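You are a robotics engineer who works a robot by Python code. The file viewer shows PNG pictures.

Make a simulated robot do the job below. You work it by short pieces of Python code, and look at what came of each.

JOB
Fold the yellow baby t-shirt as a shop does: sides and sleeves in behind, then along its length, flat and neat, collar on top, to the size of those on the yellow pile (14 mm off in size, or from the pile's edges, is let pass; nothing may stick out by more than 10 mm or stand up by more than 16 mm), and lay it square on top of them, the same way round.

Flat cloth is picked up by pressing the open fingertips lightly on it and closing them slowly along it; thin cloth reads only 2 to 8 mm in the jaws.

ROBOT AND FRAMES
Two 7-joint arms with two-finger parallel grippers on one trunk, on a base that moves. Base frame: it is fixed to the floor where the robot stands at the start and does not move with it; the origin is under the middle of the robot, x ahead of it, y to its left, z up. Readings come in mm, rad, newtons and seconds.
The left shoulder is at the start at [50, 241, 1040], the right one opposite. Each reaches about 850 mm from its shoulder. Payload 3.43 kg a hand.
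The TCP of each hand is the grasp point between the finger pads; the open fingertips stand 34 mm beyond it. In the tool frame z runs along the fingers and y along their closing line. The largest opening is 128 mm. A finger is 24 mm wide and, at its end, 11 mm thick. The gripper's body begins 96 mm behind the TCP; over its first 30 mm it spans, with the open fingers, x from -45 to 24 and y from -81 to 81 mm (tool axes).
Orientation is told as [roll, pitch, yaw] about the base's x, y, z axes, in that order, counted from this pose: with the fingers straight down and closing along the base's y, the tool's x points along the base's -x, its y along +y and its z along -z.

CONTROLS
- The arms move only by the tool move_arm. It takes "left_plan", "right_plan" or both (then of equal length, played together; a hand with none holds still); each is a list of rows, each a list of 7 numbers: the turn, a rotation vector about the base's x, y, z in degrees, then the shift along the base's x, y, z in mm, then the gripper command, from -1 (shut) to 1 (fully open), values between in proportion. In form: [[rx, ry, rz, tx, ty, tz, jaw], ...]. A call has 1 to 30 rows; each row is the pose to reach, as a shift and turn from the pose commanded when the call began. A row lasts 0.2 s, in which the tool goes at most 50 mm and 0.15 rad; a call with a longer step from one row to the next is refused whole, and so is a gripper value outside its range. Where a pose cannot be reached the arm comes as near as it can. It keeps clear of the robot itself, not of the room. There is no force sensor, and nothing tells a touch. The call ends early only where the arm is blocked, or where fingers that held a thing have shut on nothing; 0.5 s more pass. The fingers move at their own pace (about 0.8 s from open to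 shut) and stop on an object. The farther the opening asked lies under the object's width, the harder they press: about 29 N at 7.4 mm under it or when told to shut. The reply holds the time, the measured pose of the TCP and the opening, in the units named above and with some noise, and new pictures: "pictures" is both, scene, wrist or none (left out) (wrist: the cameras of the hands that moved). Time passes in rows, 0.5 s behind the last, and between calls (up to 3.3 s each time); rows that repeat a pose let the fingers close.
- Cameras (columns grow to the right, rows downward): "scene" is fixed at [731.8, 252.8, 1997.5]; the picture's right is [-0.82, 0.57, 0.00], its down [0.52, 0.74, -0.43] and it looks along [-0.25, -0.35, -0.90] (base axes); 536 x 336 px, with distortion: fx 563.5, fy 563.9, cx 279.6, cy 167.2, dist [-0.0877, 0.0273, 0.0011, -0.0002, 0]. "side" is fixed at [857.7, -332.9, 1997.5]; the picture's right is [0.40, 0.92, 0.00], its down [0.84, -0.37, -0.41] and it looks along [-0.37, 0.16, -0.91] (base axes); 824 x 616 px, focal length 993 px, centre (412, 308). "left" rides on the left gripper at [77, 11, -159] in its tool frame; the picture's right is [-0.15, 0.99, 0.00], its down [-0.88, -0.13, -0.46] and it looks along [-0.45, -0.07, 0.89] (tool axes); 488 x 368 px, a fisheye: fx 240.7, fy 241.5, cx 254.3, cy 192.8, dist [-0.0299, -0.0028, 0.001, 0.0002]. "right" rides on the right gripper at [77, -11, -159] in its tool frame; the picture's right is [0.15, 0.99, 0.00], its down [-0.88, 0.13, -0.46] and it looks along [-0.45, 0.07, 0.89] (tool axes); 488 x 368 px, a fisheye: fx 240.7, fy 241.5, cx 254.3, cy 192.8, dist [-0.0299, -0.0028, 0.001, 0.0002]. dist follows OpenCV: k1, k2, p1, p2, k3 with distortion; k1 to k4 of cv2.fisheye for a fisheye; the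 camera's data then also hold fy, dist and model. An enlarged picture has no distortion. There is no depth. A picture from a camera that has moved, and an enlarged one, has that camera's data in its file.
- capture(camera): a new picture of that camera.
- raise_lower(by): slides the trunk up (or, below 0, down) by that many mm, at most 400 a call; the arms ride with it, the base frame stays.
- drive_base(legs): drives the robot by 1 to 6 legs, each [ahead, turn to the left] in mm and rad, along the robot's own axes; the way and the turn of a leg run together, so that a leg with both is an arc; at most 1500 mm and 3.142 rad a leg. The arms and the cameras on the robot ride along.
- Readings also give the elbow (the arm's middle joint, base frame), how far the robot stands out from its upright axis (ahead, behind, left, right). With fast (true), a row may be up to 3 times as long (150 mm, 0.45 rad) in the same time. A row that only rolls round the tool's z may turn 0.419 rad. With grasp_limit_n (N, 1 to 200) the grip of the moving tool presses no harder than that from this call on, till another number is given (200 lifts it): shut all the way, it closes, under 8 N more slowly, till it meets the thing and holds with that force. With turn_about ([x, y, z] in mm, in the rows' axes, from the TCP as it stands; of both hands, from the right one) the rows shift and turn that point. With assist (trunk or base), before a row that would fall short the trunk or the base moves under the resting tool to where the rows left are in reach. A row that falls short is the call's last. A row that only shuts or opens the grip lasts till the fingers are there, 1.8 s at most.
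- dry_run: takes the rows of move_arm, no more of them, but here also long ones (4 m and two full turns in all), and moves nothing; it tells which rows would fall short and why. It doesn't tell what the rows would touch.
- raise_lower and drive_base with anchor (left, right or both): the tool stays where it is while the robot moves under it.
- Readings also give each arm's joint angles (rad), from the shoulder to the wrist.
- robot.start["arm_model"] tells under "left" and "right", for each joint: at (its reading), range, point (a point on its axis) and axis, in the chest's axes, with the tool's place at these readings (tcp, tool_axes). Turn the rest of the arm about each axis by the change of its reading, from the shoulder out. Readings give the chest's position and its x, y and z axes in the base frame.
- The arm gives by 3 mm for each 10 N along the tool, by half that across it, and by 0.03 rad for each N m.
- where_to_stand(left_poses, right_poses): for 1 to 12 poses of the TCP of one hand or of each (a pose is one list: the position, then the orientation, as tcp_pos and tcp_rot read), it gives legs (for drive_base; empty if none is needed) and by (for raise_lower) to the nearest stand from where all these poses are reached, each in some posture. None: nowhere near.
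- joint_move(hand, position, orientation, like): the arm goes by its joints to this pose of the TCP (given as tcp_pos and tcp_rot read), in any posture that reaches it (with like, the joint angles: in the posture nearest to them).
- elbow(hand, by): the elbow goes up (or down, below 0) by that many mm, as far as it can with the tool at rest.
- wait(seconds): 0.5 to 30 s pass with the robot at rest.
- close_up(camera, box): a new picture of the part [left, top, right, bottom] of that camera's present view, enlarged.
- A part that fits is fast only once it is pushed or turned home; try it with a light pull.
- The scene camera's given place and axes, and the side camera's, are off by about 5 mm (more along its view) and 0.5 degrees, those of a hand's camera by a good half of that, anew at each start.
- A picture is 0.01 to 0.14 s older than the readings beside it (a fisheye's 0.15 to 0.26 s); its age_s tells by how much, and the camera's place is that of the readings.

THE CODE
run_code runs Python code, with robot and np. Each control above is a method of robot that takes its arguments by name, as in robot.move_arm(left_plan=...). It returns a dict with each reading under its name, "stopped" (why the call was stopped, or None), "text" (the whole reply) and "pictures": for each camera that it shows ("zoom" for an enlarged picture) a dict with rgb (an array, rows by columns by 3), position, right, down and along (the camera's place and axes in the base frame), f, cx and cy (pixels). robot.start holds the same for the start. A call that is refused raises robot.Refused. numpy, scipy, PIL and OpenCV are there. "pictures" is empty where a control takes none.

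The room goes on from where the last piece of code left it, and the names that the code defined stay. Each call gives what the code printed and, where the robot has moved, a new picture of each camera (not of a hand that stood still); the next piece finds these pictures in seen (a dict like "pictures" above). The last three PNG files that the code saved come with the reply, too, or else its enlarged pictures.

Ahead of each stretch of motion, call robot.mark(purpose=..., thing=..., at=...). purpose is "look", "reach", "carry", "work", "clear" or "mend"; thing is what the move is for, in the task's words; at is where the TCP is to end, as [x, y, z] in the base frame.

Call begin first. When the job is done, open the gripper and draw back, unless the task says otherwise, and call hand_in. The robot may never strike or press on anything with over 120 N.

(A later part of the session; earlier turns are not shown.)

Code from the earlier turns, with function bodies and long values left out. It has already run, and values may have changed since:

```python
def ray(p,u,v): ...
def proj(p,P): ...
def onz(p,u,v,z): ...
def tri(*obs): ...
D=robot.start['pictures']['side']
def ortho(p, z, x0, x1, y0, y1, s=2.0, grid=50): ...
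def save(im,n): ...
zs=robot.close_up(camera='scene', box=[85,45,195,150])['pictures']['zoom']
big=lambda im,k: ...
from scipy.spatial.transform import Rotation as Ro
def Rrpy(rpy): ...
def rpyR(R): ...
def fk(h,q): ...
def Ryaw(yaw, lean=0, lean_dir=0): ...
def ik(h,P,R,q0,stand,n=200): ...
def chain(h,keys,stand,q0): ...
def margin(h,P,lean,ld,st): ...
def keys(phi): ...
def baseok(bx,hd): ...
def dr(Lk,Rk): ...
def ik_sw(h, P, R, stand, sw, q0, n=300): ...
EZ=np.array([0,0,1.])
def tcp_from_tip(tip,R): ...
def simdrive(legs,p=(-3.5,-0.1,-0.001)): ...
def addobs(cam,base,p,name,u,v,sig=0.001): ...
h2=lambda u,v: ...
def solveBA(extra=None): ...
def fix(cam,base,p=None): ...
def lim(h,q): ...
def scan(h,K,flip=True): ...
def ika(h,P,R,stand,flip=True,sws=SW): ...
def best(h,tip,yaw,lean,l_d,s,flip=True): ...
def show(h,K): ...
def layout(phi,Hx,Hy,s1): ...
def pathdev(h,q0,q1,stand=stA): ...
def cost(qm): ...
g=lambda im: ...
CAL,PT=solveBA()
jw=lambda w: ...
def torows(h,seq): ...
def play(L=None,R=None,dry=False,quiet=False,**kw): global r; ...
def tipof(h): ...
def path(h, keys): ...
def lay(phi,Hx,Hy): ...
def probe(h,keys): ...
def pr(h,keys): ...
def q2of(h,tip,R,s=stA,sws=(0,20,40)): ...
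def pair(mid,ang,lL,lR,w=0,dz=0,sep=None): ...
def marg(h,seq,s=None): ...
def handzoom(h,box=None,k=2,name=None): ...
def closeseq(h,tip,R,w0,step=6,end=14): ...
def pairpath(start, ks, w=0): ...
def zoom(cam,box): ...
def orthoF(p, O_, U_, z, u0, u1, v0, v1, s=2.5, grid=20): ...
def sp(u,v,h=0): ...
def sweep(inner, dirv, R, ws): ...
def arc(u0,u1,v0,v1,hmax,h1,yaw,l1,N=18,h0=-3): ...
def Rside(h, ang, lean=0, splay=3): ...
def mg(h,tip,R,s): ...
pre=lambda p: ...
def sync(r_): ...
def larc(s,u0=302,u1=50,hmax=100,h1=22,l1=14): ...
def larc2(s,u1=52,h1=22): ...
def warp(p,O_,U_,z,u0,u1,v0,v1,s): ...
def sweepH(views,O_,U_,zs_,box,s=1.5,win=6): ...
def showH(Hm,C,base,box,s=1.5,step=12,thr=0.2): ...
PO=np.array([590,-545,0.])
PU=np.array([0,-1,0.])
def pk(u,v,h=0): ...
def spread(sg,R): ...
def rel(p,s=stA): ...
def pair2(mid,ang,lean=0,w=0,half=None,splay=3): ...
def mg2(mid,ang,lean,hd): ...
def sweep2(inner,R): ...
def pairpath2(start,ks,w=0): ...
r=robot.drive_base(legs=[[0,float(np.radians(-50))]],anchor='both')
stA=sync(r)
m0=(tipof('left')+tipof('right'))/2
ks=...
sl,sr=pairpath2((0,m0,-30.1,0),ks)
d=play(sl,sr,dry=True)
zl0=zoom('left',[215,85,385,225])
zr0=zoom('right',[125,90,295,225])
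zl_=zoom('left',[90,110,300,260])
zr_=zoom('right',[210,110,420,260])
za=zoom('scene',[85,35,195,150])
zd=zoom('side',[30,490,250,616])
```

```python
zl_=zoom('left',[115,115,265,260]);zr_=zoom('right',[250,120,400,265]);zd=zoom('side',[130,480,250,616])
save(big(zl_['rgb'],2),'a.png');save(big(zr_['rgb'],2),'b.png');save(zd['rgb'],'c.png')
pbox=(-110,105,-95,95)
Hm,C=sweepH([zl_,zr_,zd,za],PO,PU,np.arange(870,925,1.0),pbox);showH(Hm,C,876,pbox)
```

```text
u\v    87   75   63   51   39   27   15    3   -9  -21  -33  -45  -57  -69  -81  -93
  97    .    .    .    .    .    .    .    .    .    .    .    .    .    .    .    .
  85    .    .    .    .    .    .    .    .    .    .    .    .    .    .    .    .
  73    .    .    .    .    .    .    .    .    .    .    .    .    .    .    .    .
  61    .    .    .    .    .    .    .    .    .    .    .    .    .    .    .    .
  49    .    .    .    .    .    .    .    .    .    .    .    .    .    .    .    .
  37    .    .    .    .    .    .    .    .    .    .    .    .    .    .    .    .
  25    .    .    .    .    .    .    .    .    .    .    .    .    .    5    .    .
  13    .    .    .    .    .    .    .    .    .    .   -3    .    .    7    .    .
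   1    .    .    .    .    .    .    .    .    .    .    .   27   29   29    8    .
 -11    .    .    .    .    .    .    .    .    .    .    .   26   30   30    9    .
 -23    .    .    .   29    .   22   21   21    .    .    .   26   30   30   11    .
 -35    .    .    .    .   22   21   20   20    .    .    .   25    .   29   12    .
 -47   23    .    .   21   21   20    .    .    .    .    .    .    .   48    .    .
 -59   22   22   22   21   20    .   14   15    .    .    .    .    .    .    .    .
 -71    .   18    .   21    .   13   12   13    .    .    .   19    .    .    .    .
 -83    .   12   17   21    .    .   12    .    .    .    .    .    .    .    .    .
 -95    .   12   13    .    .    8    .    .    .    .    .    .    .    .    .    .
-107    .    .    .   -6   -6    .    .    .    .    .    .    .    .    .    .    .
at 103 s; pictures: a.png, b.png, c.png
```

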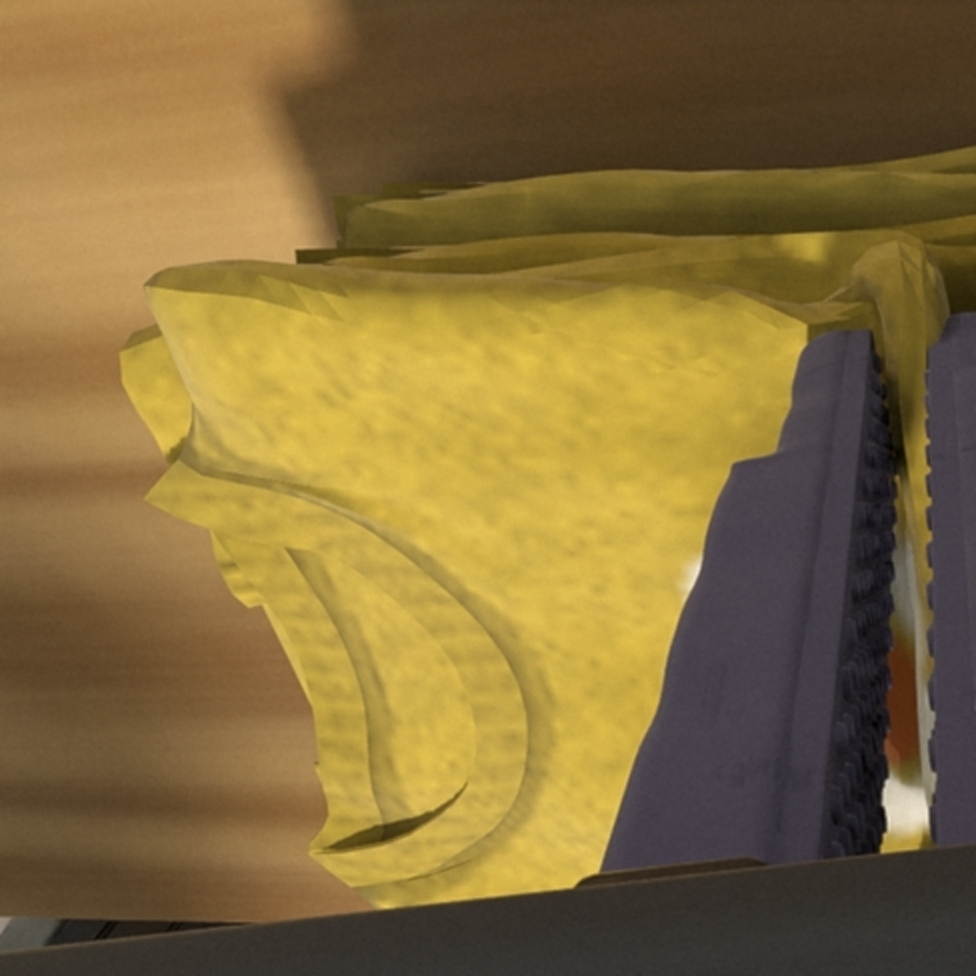

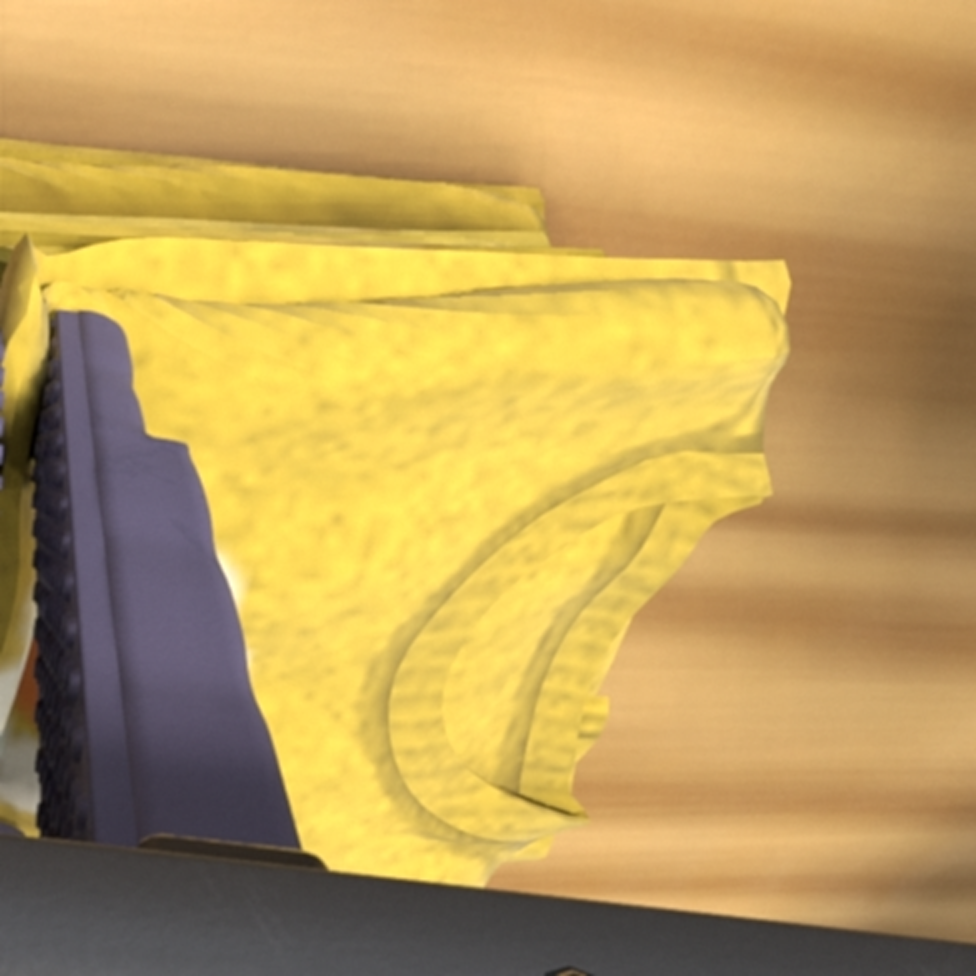

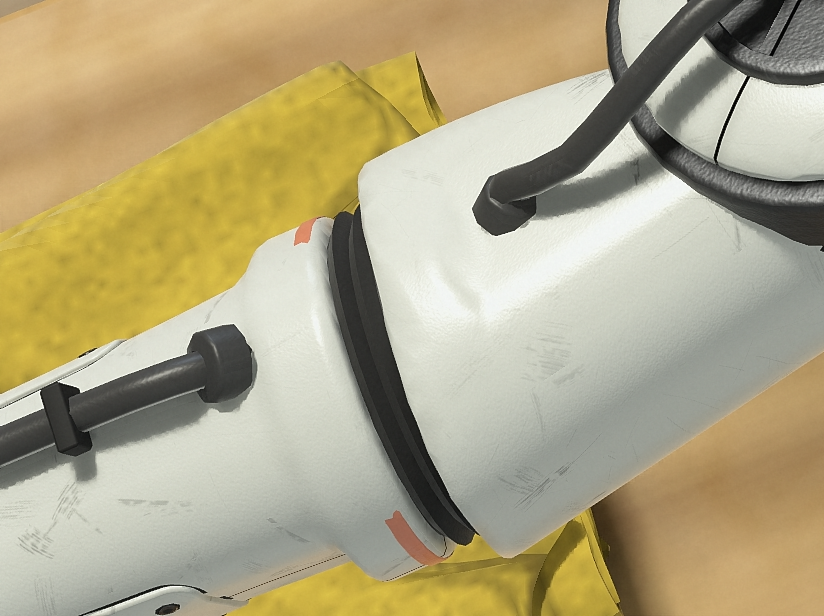

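```python
PW=np.array([1,0,0.])
def pf(X): return np.array([(X-PO)@PU,(X-PO)@PW,X[2]])
def T_(n,*o):
    X,e=tri(*o);print(n.ljust(10),pf(X),e);return X
T_('tipL',(zl_,*h2(145,499)),(zr_,*h2(587,817)))
T_('tipR',(zl_,*h2(310,851)),(zr_,*h2(773,494)))
T_('hemR',(zd,415,53),(zr_,*h2(785,260)))
T_('shR',(zd,342,63),(zr_,*h2(770,295)))
T_('neckfront',(zl_,*h2(527,715)),(zr_,*h2(389,712)))
for z in (885,890,895,900): print(z,'shL',pf(onz(zl_,*h2(146,286),z)),'edgeL',pf(onz(zl_,*h2(230,260),z)),pf(onz(zl_,*h2(600,277),z)),'hemL',pf(onz(zl_,*h2(121,350),z)))
za=zoom('scene',[105,105,175,150]);save(big(za['rgb'],2),'a.png')
save(orthoF(za,PO,PU,890,-120,-20,-20,110,s=6,grid=10),'b.png')
for n in ('ptipF','ptipN','pflower'): print(n,pf(PT[n]))
```

```text
tipL       [-92.   50.3 894.1] [0.1, 0.1]
tipR       [-96.5 -35.5 895.4] [0.7, 0.7]
hemR       [-88.7 -76.7 883.2] [0.2, 0.2]
shR        [-73.2 -76.2 900. ] [0.2, 0.2]
neckfront  [-25.2   7.4 906.7] [0.7, 0.7]
885 shL [-79.4  86.3 885. ] edgeL [-61.2  88.8 885. ] [  3.3  78.4 885. ] hemL [-90.6  75.5 885. ]
890 shL [-74.8  87.6 890. ] edgeL [-57.1  90.1 890. ] [  5.8  79.9 890. ] hemL [-85.7  77.2 890. ]
895 shL [-70.1  89.  895. ] edgeL [-52.9  91.4 895. ] [  8.3  81.5 895. ] hemL [-80.7  78.8 895. ]
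900 shL [-65.5  90.3 900. ] edgeL [-48.7  92.7 900. ] [ 10.8  83.  900. ] hemL [-75.8  80.4 900. ]
ptipF [-84.   45.  869.1]
ptipN [-85.4 -42.  871.8]
pflower [ 45.8  -1.8 874.5]
at 103 s; pictures: a.png, b.png
```

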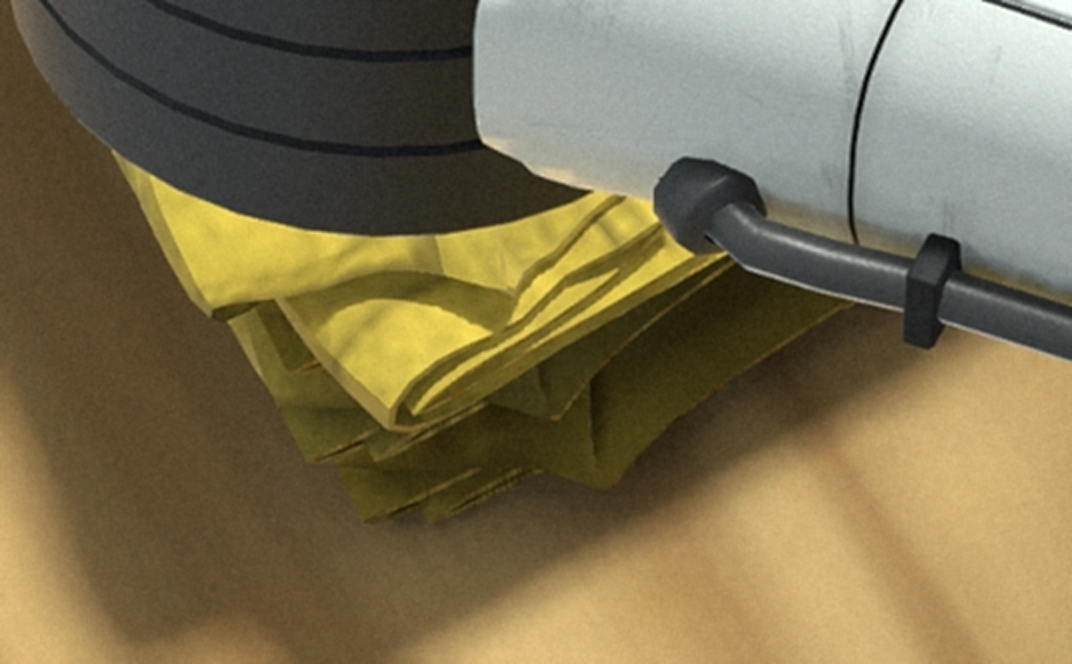

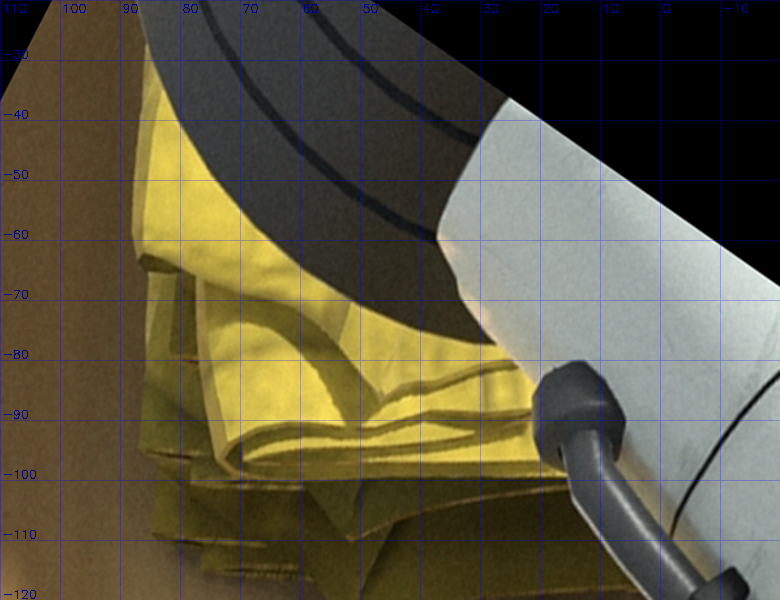

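```python
m0=(tipof('left')+tipof('right'))/2;m1=m0+[0.3,-9.5,2]
sl,sr=pairpath2((0,m0,-91.5,-10),[(3,m1,-91.5,-10)])
l,rr=pair2(m1,-91.5,-10,28);sl.append(l);sr.append(rr)
robot.mark(purpose='carry',thing='folded yellow baby t-shirt',at=[float(x) for x in l[0]])
d=play(sl,sr,dry=True)
if 'every row' in d['text']:
    play(sl,sr)
    def pp(u,v,z): return PO+u*PU+v*PW+z*EZ
    tl,tr=tipof('left'),tipof('right');A0=-91.5
    sl=path('left',[(4,tl+[0,-3,48],Rside('left',A0,-7,3),40),(9,pp(5,84,972),Rside('left',A0,0,3),100),(11,pp(0,86,974),Rside('left',A0,0,3),110)])
    sr=path('right',[(4,tr+[0,-3,48],Rside('right',A0,-7,3),40),(9,pp(5,-80,972),Rside('right',A0,0,3),100),(11,pp(0,-82,974),Rside('right',A0,0,3),110)])
    d=play(sl,sr,dry=True)
    if 'every row' in d['text']:
        robot.mark(purpose='clear',thing='folded yellow baby t-shirt',at=[float(x) for x in sl[-1][0]])
        play(sl,sr)
```

```text
DRY: every row is in reach
left cmd [ 646.7 -613.9  928.4] meas-cmd [-0.2 -0.1 -0.2] ang 0.3 width 28.0 [1.72, -0.04, -1.83, 0.7, 1.92, -1.7, -1.63]
right cmd [ 535.2 -610.9  928.4] meas-cmd [-0.2 -0.5 -0.2] ang 0.4 width 27.8 [1.92, 0.29, -1.98, 1.45, 2.12, -1.24, 0.21]
t 104.4 stopped None chest [230.6, -240.7, 1129.6]
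DRY: every row is in reach
left cmd [ 677.8 -545.  1008. ] meas-cmd [ 0.  -0.1 -0.2] ang 0.1 width 110.2 [1.91, 0.4, -1.75, 1.28, 1.94, -1.61, -1.48]
right cmd [ 506.2 -545.  1008. ] meas-cmd [-0.2 -0.3 -0.2] ang 0.0 width 109.8 [2.2, 0.23, -1.93, 1.7, 2.14, -1.29, 0.5]
t 106.9 stopped None chest [230.7, -240.5, 1129.5]
at 107 s; pictures: scene, right, left, side
```

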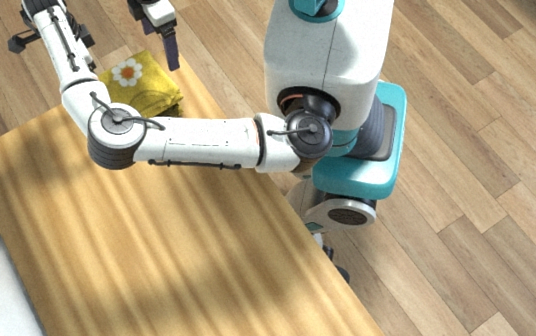

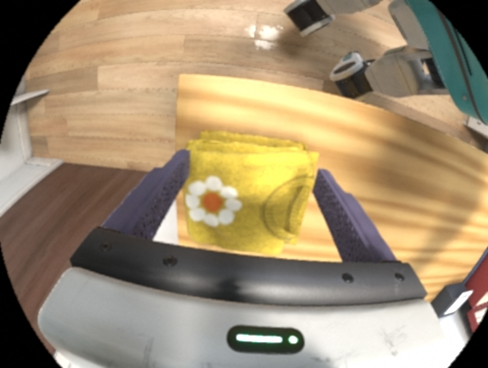

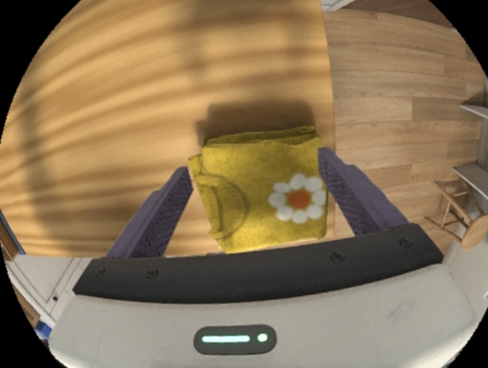

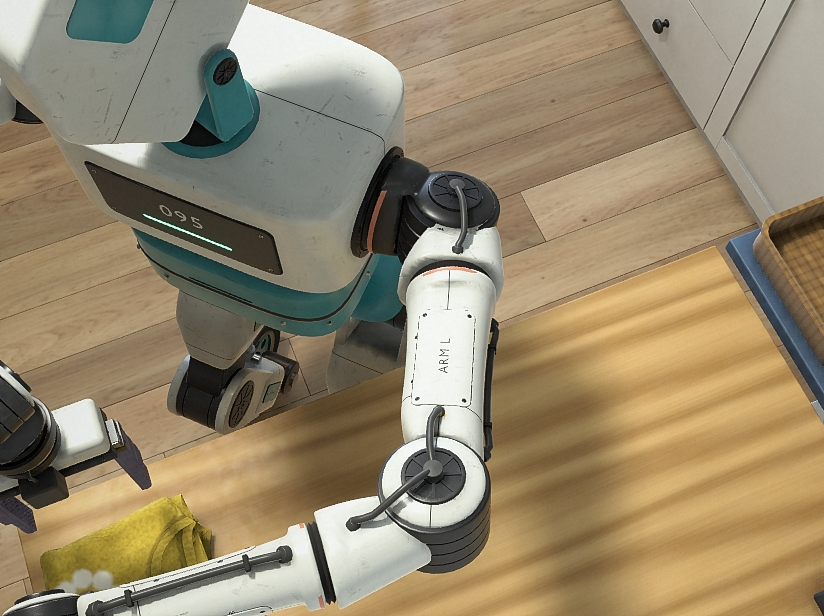

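```python
pbox=(-105,115,-95,100)
def survey(bl=[180,115,340,258],br=[175,120,335,262]):
    global zl_,zr_,za,zd,Hm,C
    zl_=zoom('left',bl);zr_=zoom('right',br);za=zoom('scene',[88,40,198,145]);zd=zoom('side',[30,485,235,616])
    Hm,C=sweepH([zl_,zr_,zd,za],PO,PU,np.arange(868,925,1.0),pbox);showH(Hm,C,876,pbox)
    save(big(zl_['rgb'],2),'a.png');save(big(zr_['rgb'],2),'b.png')
    save(np.hstack([orthoF(z,PO,PU,896,-115,120,-100,105,s=2,grid=20) for z in (za,zd,zl_,zr_)]),'c.png')
survey()
```

```text
u\v    92   80   68   56   44   32   20    8   -4  -16  -28  -40  -52  -64  -76  -88
 107    .    .    .    .    .    .    .    .    .    .    .    .    .    .    .    .
  95    .    .    .    .    .    .    .    .    .    .    .    .    .    .    .    .
  83    .    .    .    .    .    .    .    .    .    .    .   34   33    .    .    .
  71    .    .    .   33   32    .    .    .    .    .   36   35   35   34    6    .
  59    .    .    .    .    .    .    .    .    .    .    .   35   35   34    .    .
  47    2    .    .    .   28    .    .    .    .    .    .   30   33   34    .    .
  35    .    .    .    .    .    .    .    .    .    .    .   31   36   36    .    .
  23    .    .    .    .    .    .    .    .    .    .   30    .    .   35    .    .
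  11    .    .    .    .    .    .    .    .   26   27    .    .   30   34    .    .
  -1    .    .    .    .    .    .    .    .   27    .    .    .   29   33   32    .
 -13   16    .    .    .   24    .   26   25    .   28    .   28    .   33   32    .
 -25    .   25   25   24    .   24   25   25    .    .   26   26   27   32   32    .
 -37    .   25   24   23    .    .   25    .    .    .    .   25   26   30   30    .
 -49    .   24   23    .    .    .   18    .   19   20    .   24   25   27   30    .
 -61   17   12   23    .    .    .   17   17   18   20   22   23   25   26   32    .
 -73    .    4    .    .    .    .   17   12   13    .    .    .    .    .    .    .
 -85    .    .    .    .    .    .    7   12   13    .    .   20    .    .    .    .
 -97    .    .    .    .    .    .    .    .    .   28    .    .    .    .    .    .
at 107 s; pictures: a.png, b.png, c.png
```

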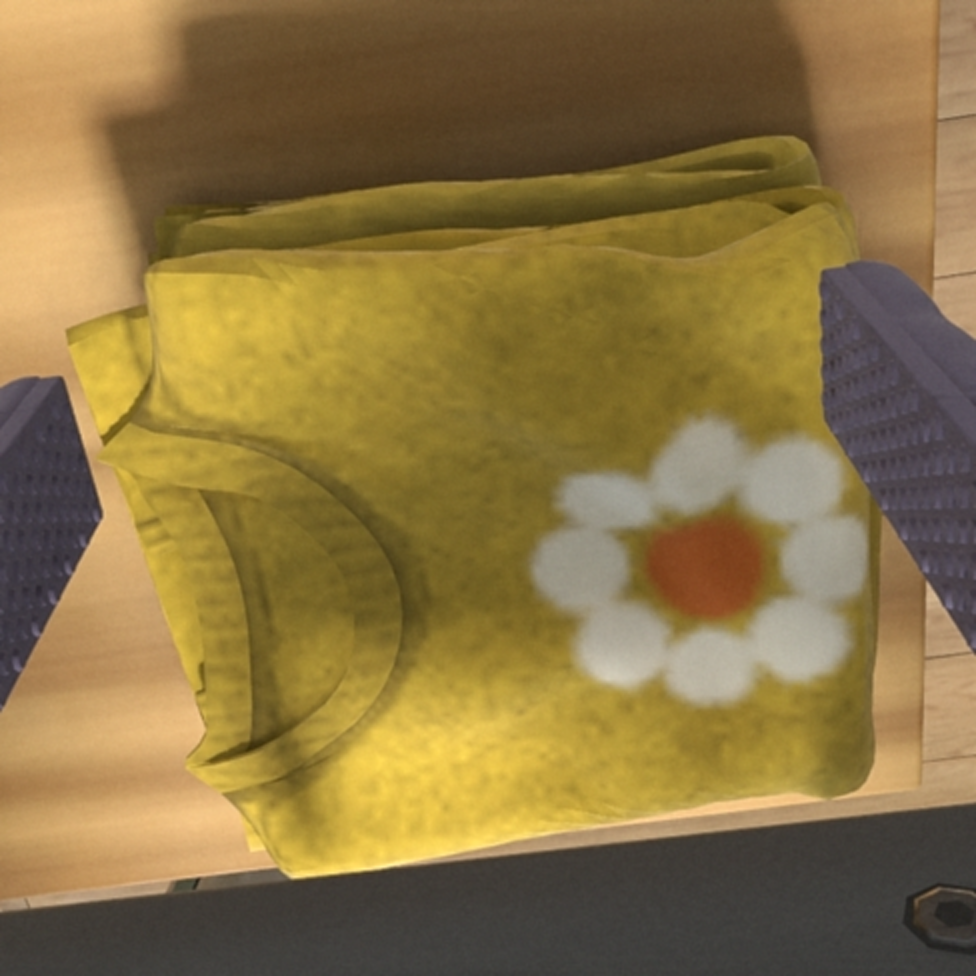

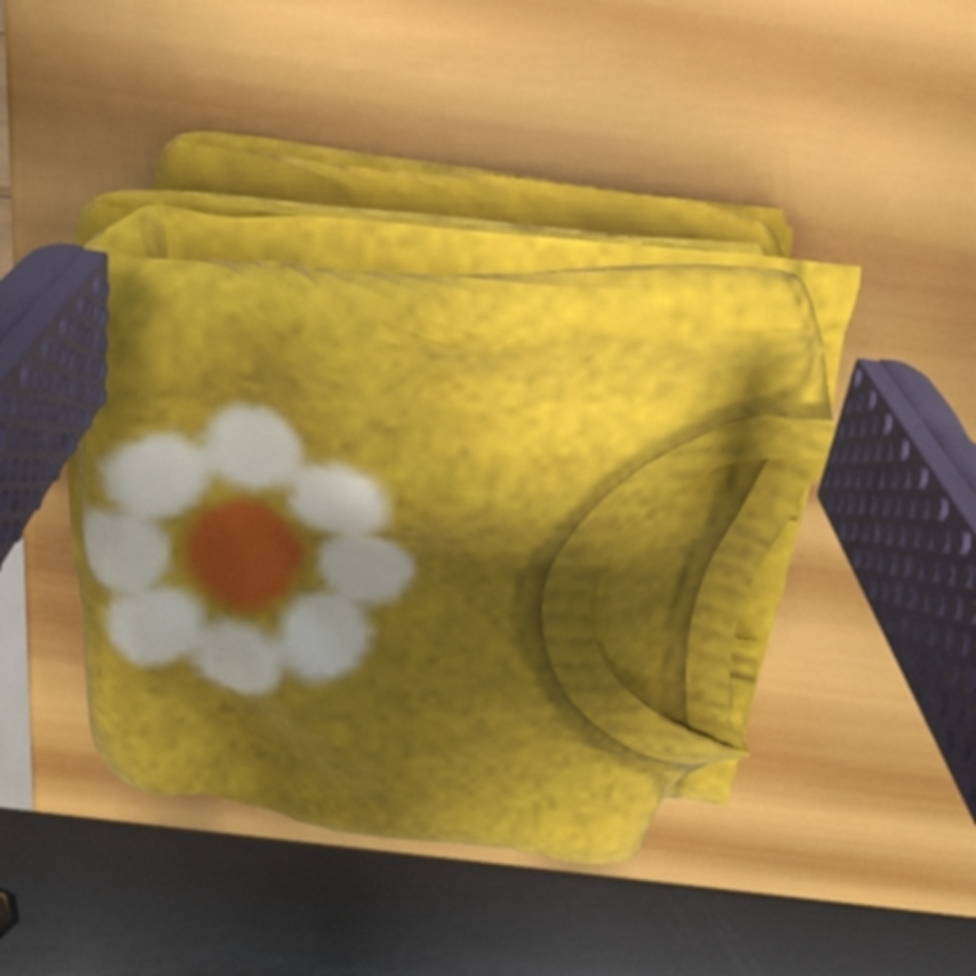

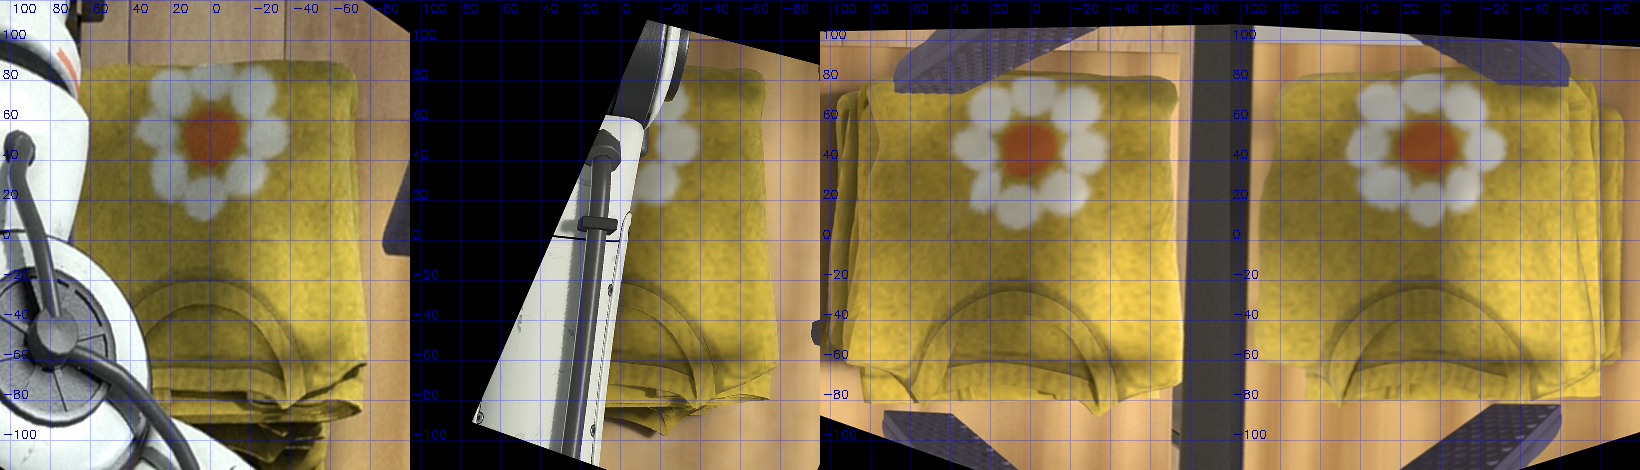

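```python
zsN=robot.close_up(camera='scene', box=[85,45,195,150])['pictures']['zoom']
DN=robot.capture(camera='side')['pictures']['side']
a_=np.hstack([big(zs['rgb'],1.4),big(zsN['rgb'],1.4)]);save(a_,'a.png')
save(np.hstack([big(D['rgb'][490:616,140:260],5),big(DN['rgb'][490:616,140:260],5)]),'b.png')
save(np.hstack([orthoF(z,PO,PU,872,-110,110,-95,105,s=2.4,grid=10) for z in (zl0,zl_,zr_)]),'c.png')
```

```text
at 107 s; pictures: a.png, b.png, c.png
```

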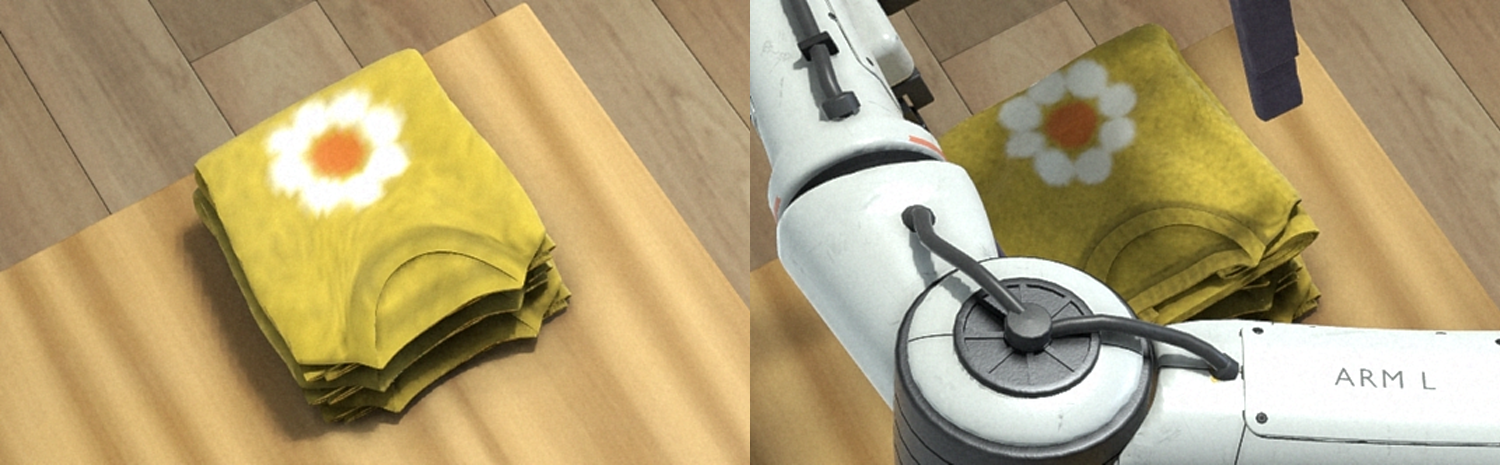

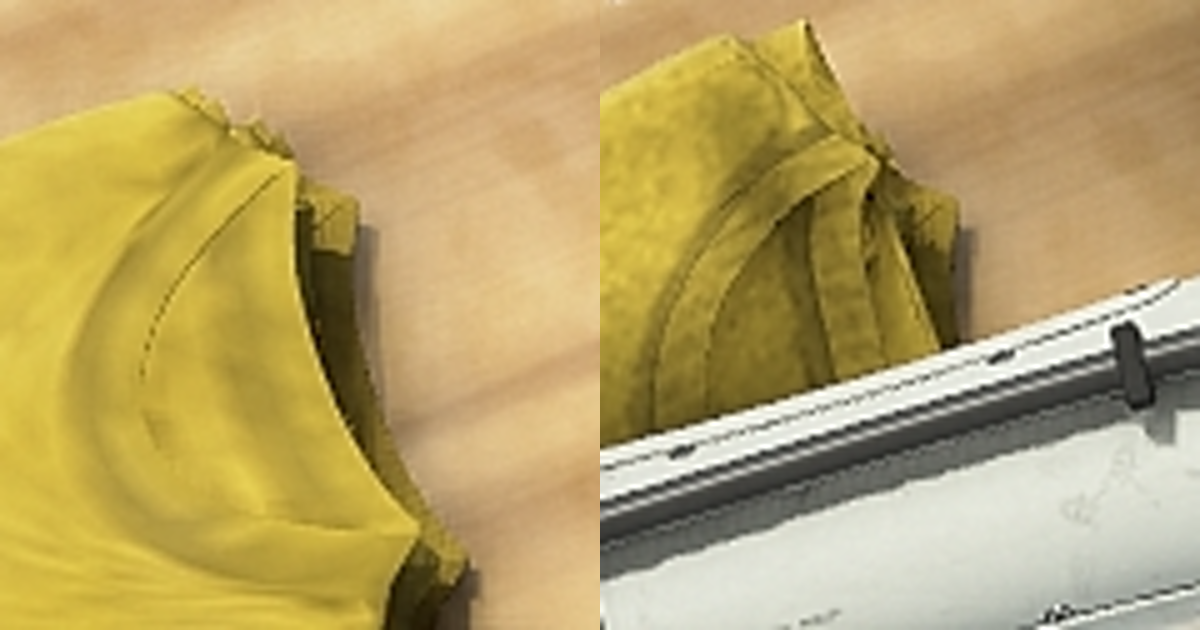

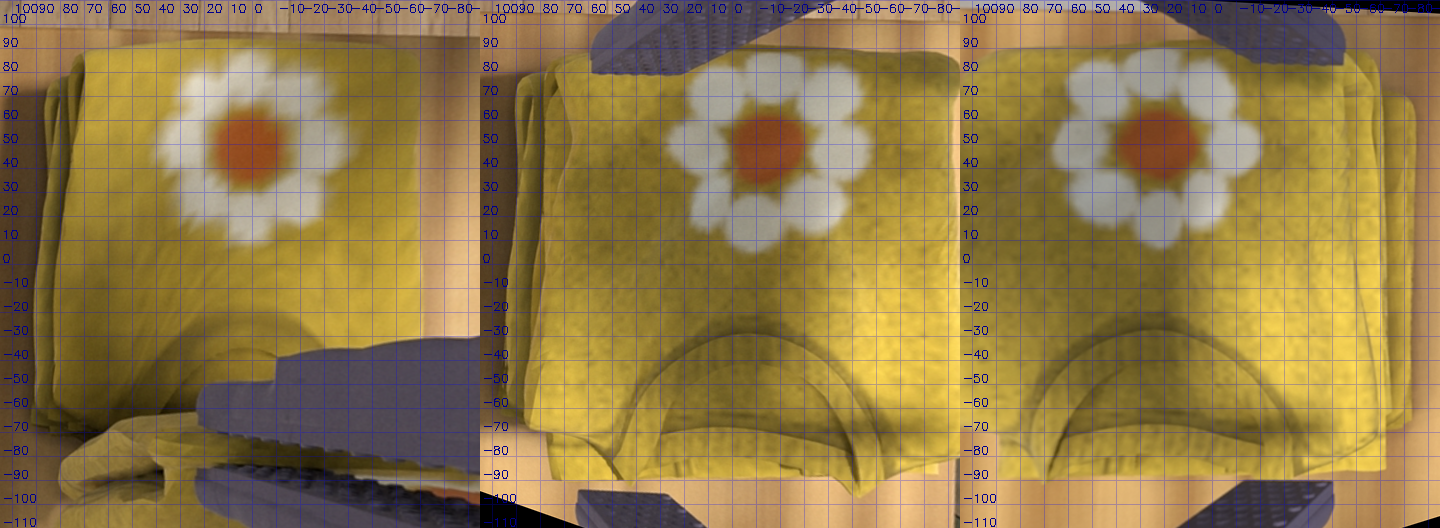

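```python
RL,RR=Rside('left',A0,0,3),Rside('right',A0,0,3)
sl=path('left',[(5,pp(-30,106,912),RL,32),(9,pp(-30,106,889),RL,32),(10,pp(-30,106,889),RL,32)])
sr=path('right',[(5,pp(4,-51,918),RR,100),(9,pp(4,-51,888),RR,100),(10,pp(4,-51,888),RR,100)])
d=play(sl,sr,dry=True)
if 'every row' in d['text']:
    robot.mark(purpose='mend',thing='folded yellow baby t-shirt, spread shoulder',at=[float(x) for x in sl[-1][0]])
    play(sl,sr);zl_=handzoom('left',[150,100,380,255]);zr_=handzoom('right',[130,110,390,255])
```

```text
DRY: every row is in reach
left cmd [ 697.8 -515.   923. ] meas-cmd [-0.8  0.3 -0.1] ang 0.2 width 60.2 [1.79, 0.52, -1.82, 1.44, 1.83, -1.46, -1.48]
right cmd [ 537.2 -549.   922. ] meas-cmd [0.2 0.1 1.9] ang 0.1 width 99.0 [2.03, 0.13, -2.02, 1.62, 2.02, -1.16, 0.51]
t 109.4 stopped None chest [230.4, -240.4, 1129.3]
at 110 s; pictures: scene, right, left, side, left_z.png, right_z.png
```

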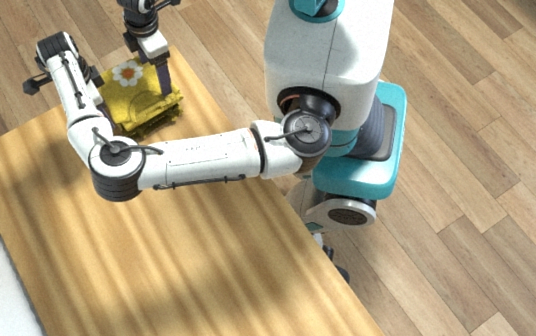

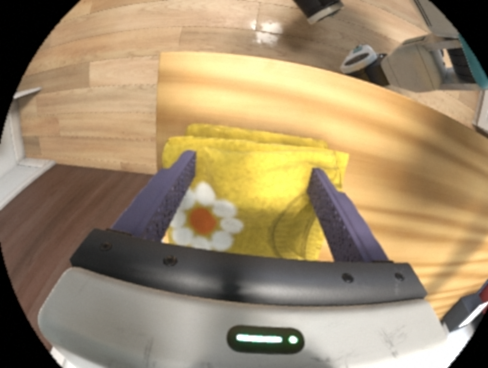

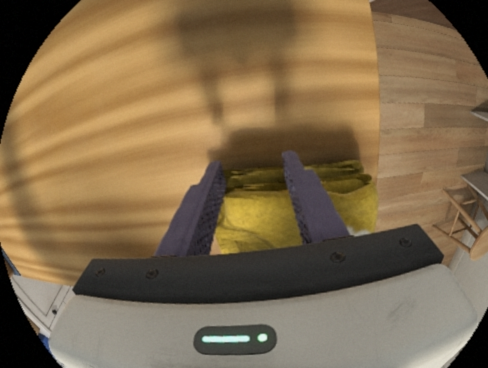

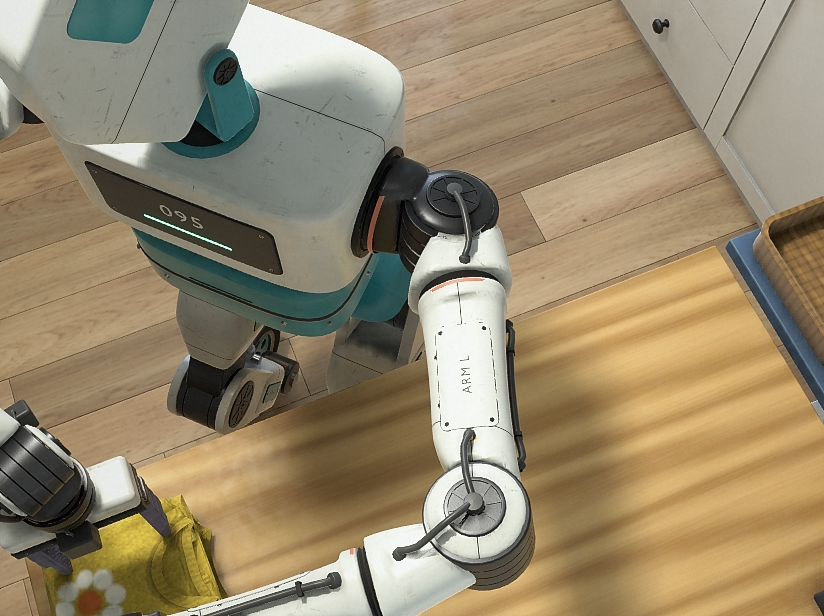

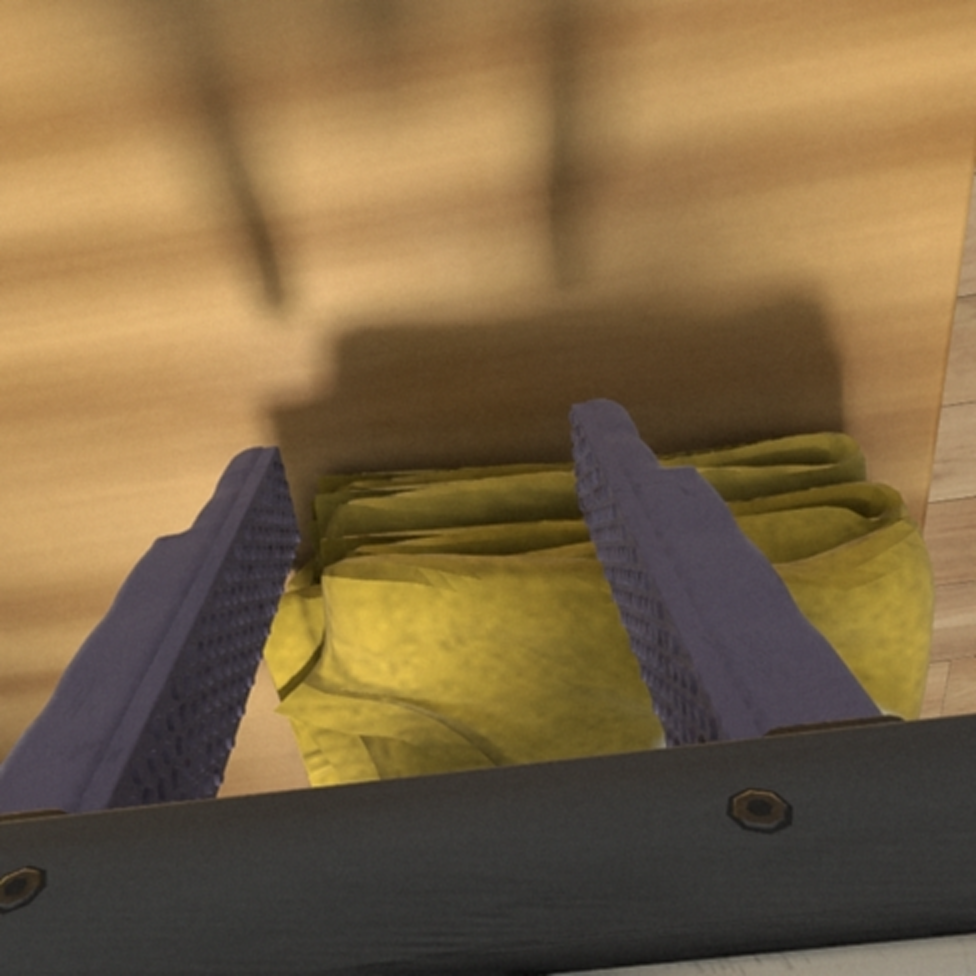

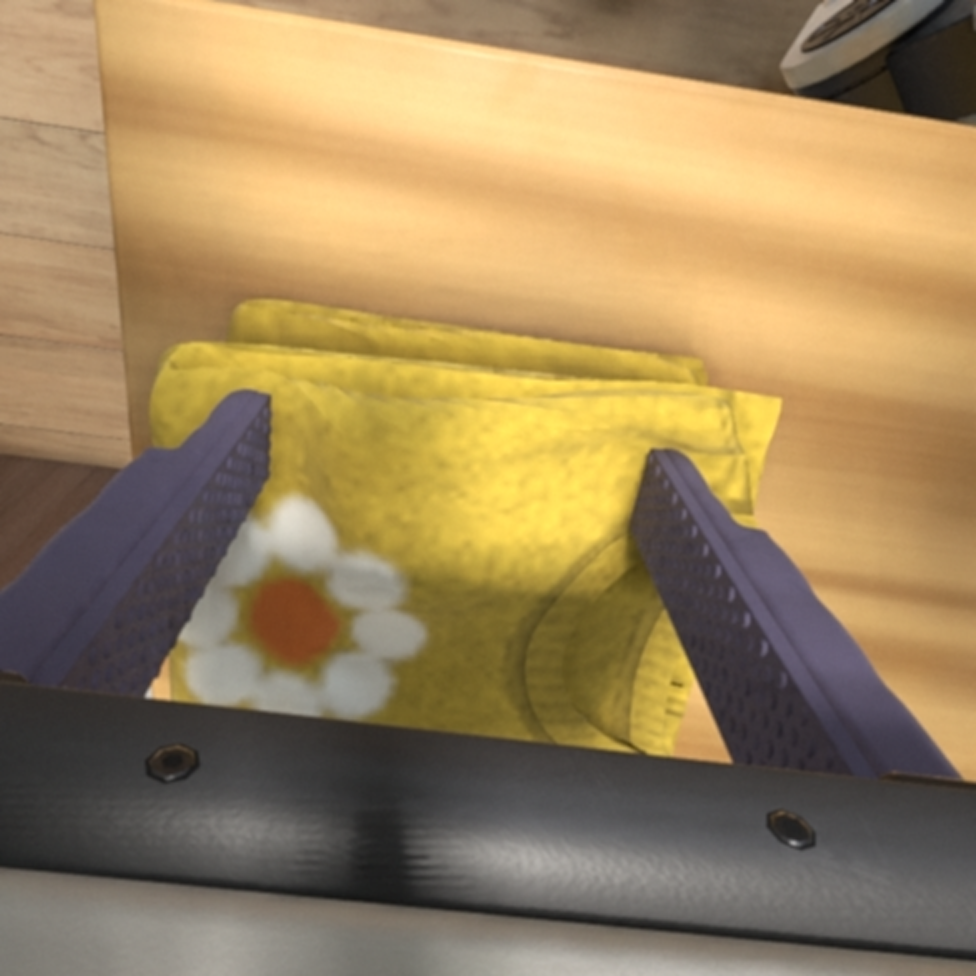

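```python
RR2=Rside('right',A0,3.5,3);RL=Rside('left',A0-4,0,3)
sl=path('left',[(3,pp(-30,104,887),RL,32),(4,pp(-30,104,887),RL,32)]);sr=path('right',[(3,pp(4,-51,884.7),RR2,100),(4,pp(4,-51,884.7),RR2,100)])
sl=[(P,R,32) for P,R,w in sl]
play(sl,sr,grasp_limit_n=200);print(np.degrees(Ro.from_matrix(Rrpy(r['right_tcp_rot'])@RR2.T).as_rotvec()))
zl_=handzoom('left',[150,100,380,255]);zr_=handzoom('right',[130,110,390,255])
```

```text
left cmd [ 695.8 -515.2  921. ] meas-cmd [-0.6  0.6  0.4] ang 0.2 width 32.2 [1.78, 0.52, -1.81, 1.44, 1.82, -1.46, -1.54]
right cmd [ 537.3 -546.9  918.6] meas-cmd [ 0.  -0.   5.7] ang 1.0 width 98.8 [2.05, 0.1, -2.03, 1.63, 1.99, -1.16, 0.55]
t 114.3 stopped None chest [230.0, -240.3, 1129.3]
[ 0.9 -0.4 -0. ]
at 114 s; pictures: scene, left, side, left_z.png, right_z.png
```

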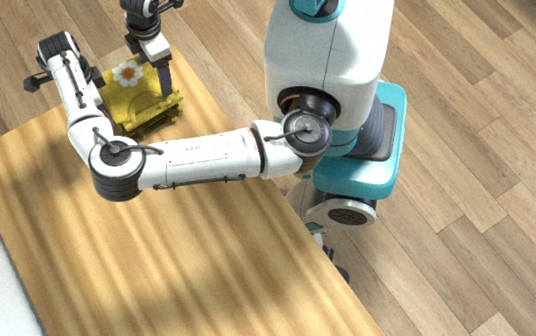

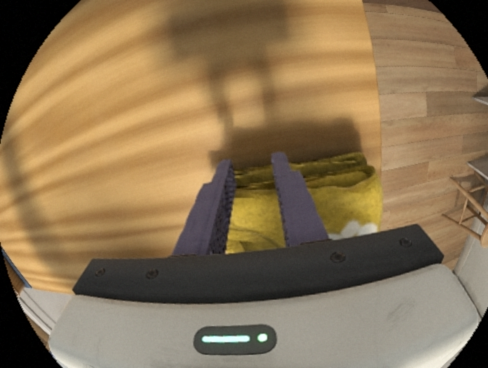

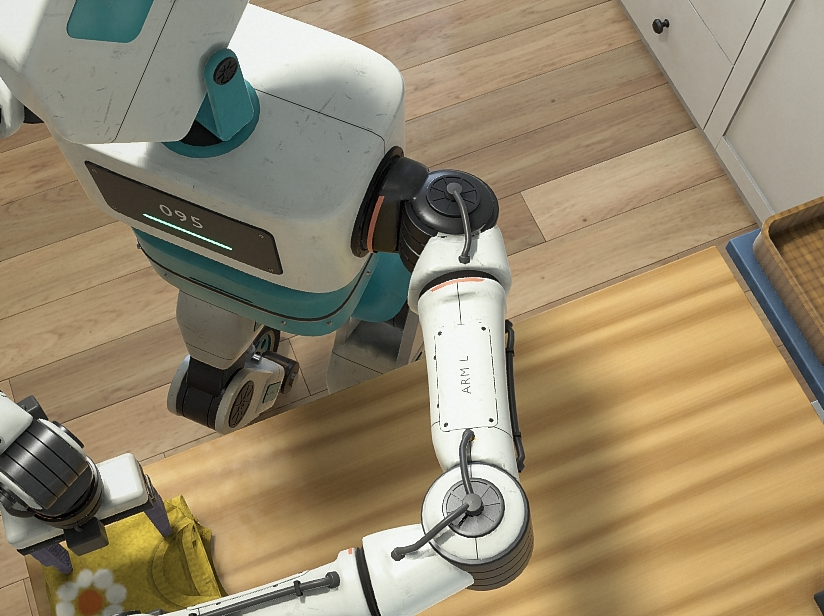

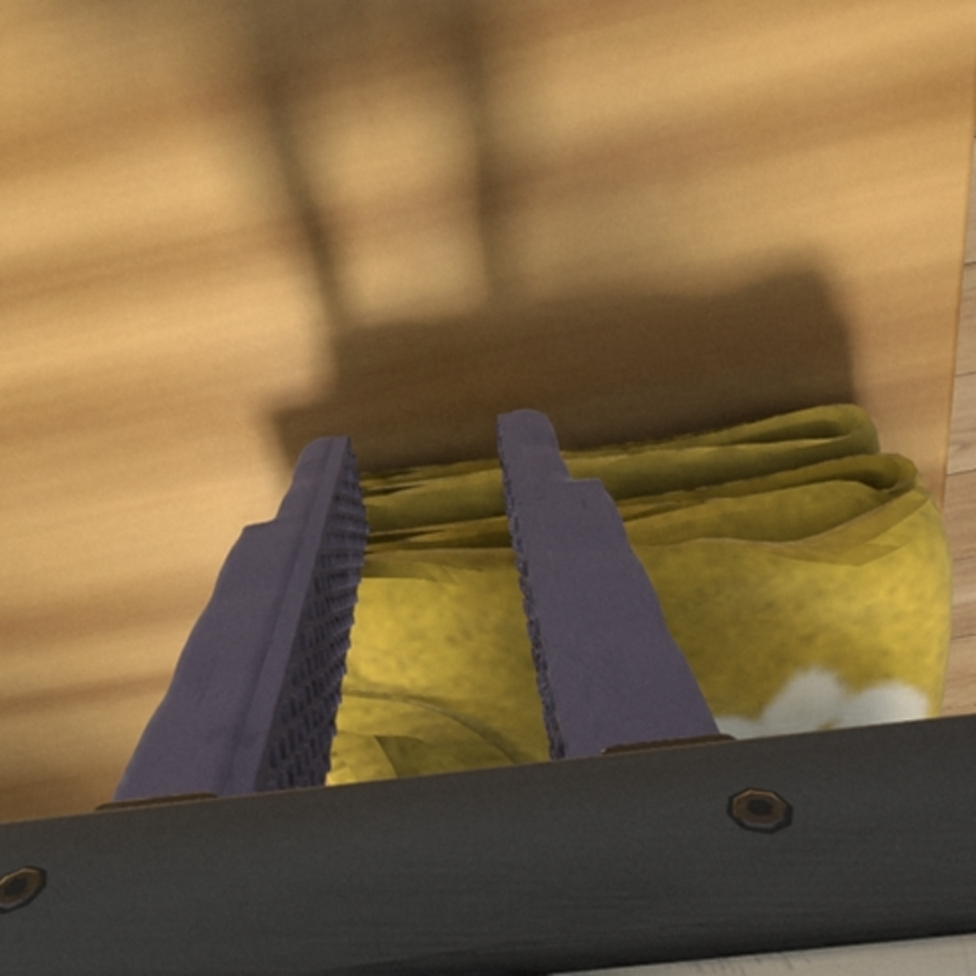

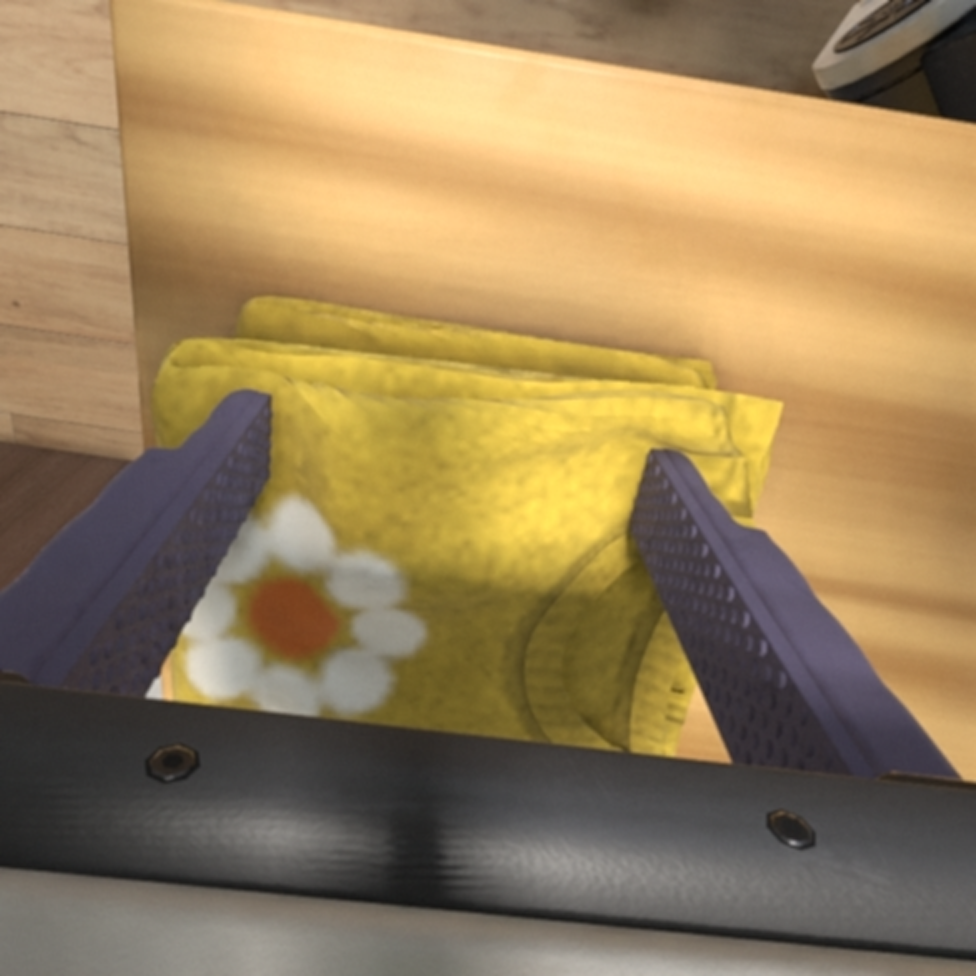

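```python
RR2=Rside('right',A0,1.2,3);RL=Rside('left',-86,0,3)
sl=path('left',[(2,pp(-30,98,887),Rside('left',-90,0,3),32),(8,pp(-29,79,886.5),RL,32),(9,pp(-29,79,886.5),RL,32)]);sr=path('right',[(2,pp(4,-51,887),RR2,100),(9,pp(4,-51,887),RR2,100)])
d=play(sl,sr,dry=True)
if 'every row' in d['text']:
    robot.mark(purpose='mend',thing='folded yellow baby t-shirt, spread shoulder',at=[float(x) for x in sl[-1][0]])
    play(sl,sr);zl_=handzoom('left',[150,100,380,255]);zr_=handzoom('right',[130,110,390,255])
    za=zoom('scene',[88,40,198,145]);save(big(za['rgb'],2),'a.png')
```

```text
DRY: every row is in reach
left cmd [ 670.8 -515.9  920.5] meas-cmd [-0.6 -0.2  0.4] ang 0.2 width 32.2 [1.81, 0.51, -1.83, 1.51, 1.84, -1.43, -1.3]
right cmd [ 537.2 -548.2  920.9] meas-cmd [0.2 0.2 2.8] ang 0.3 width 98.8 [2.04, 0.12, -2.02, 1.62, 2.0, -1.16, 0.53]
t 116.4 stopped None chest [230.2, -240.3, 1128.7]
at 116 s; pictures: scene, left, side, left_z.png, right_z.png, a.png
```

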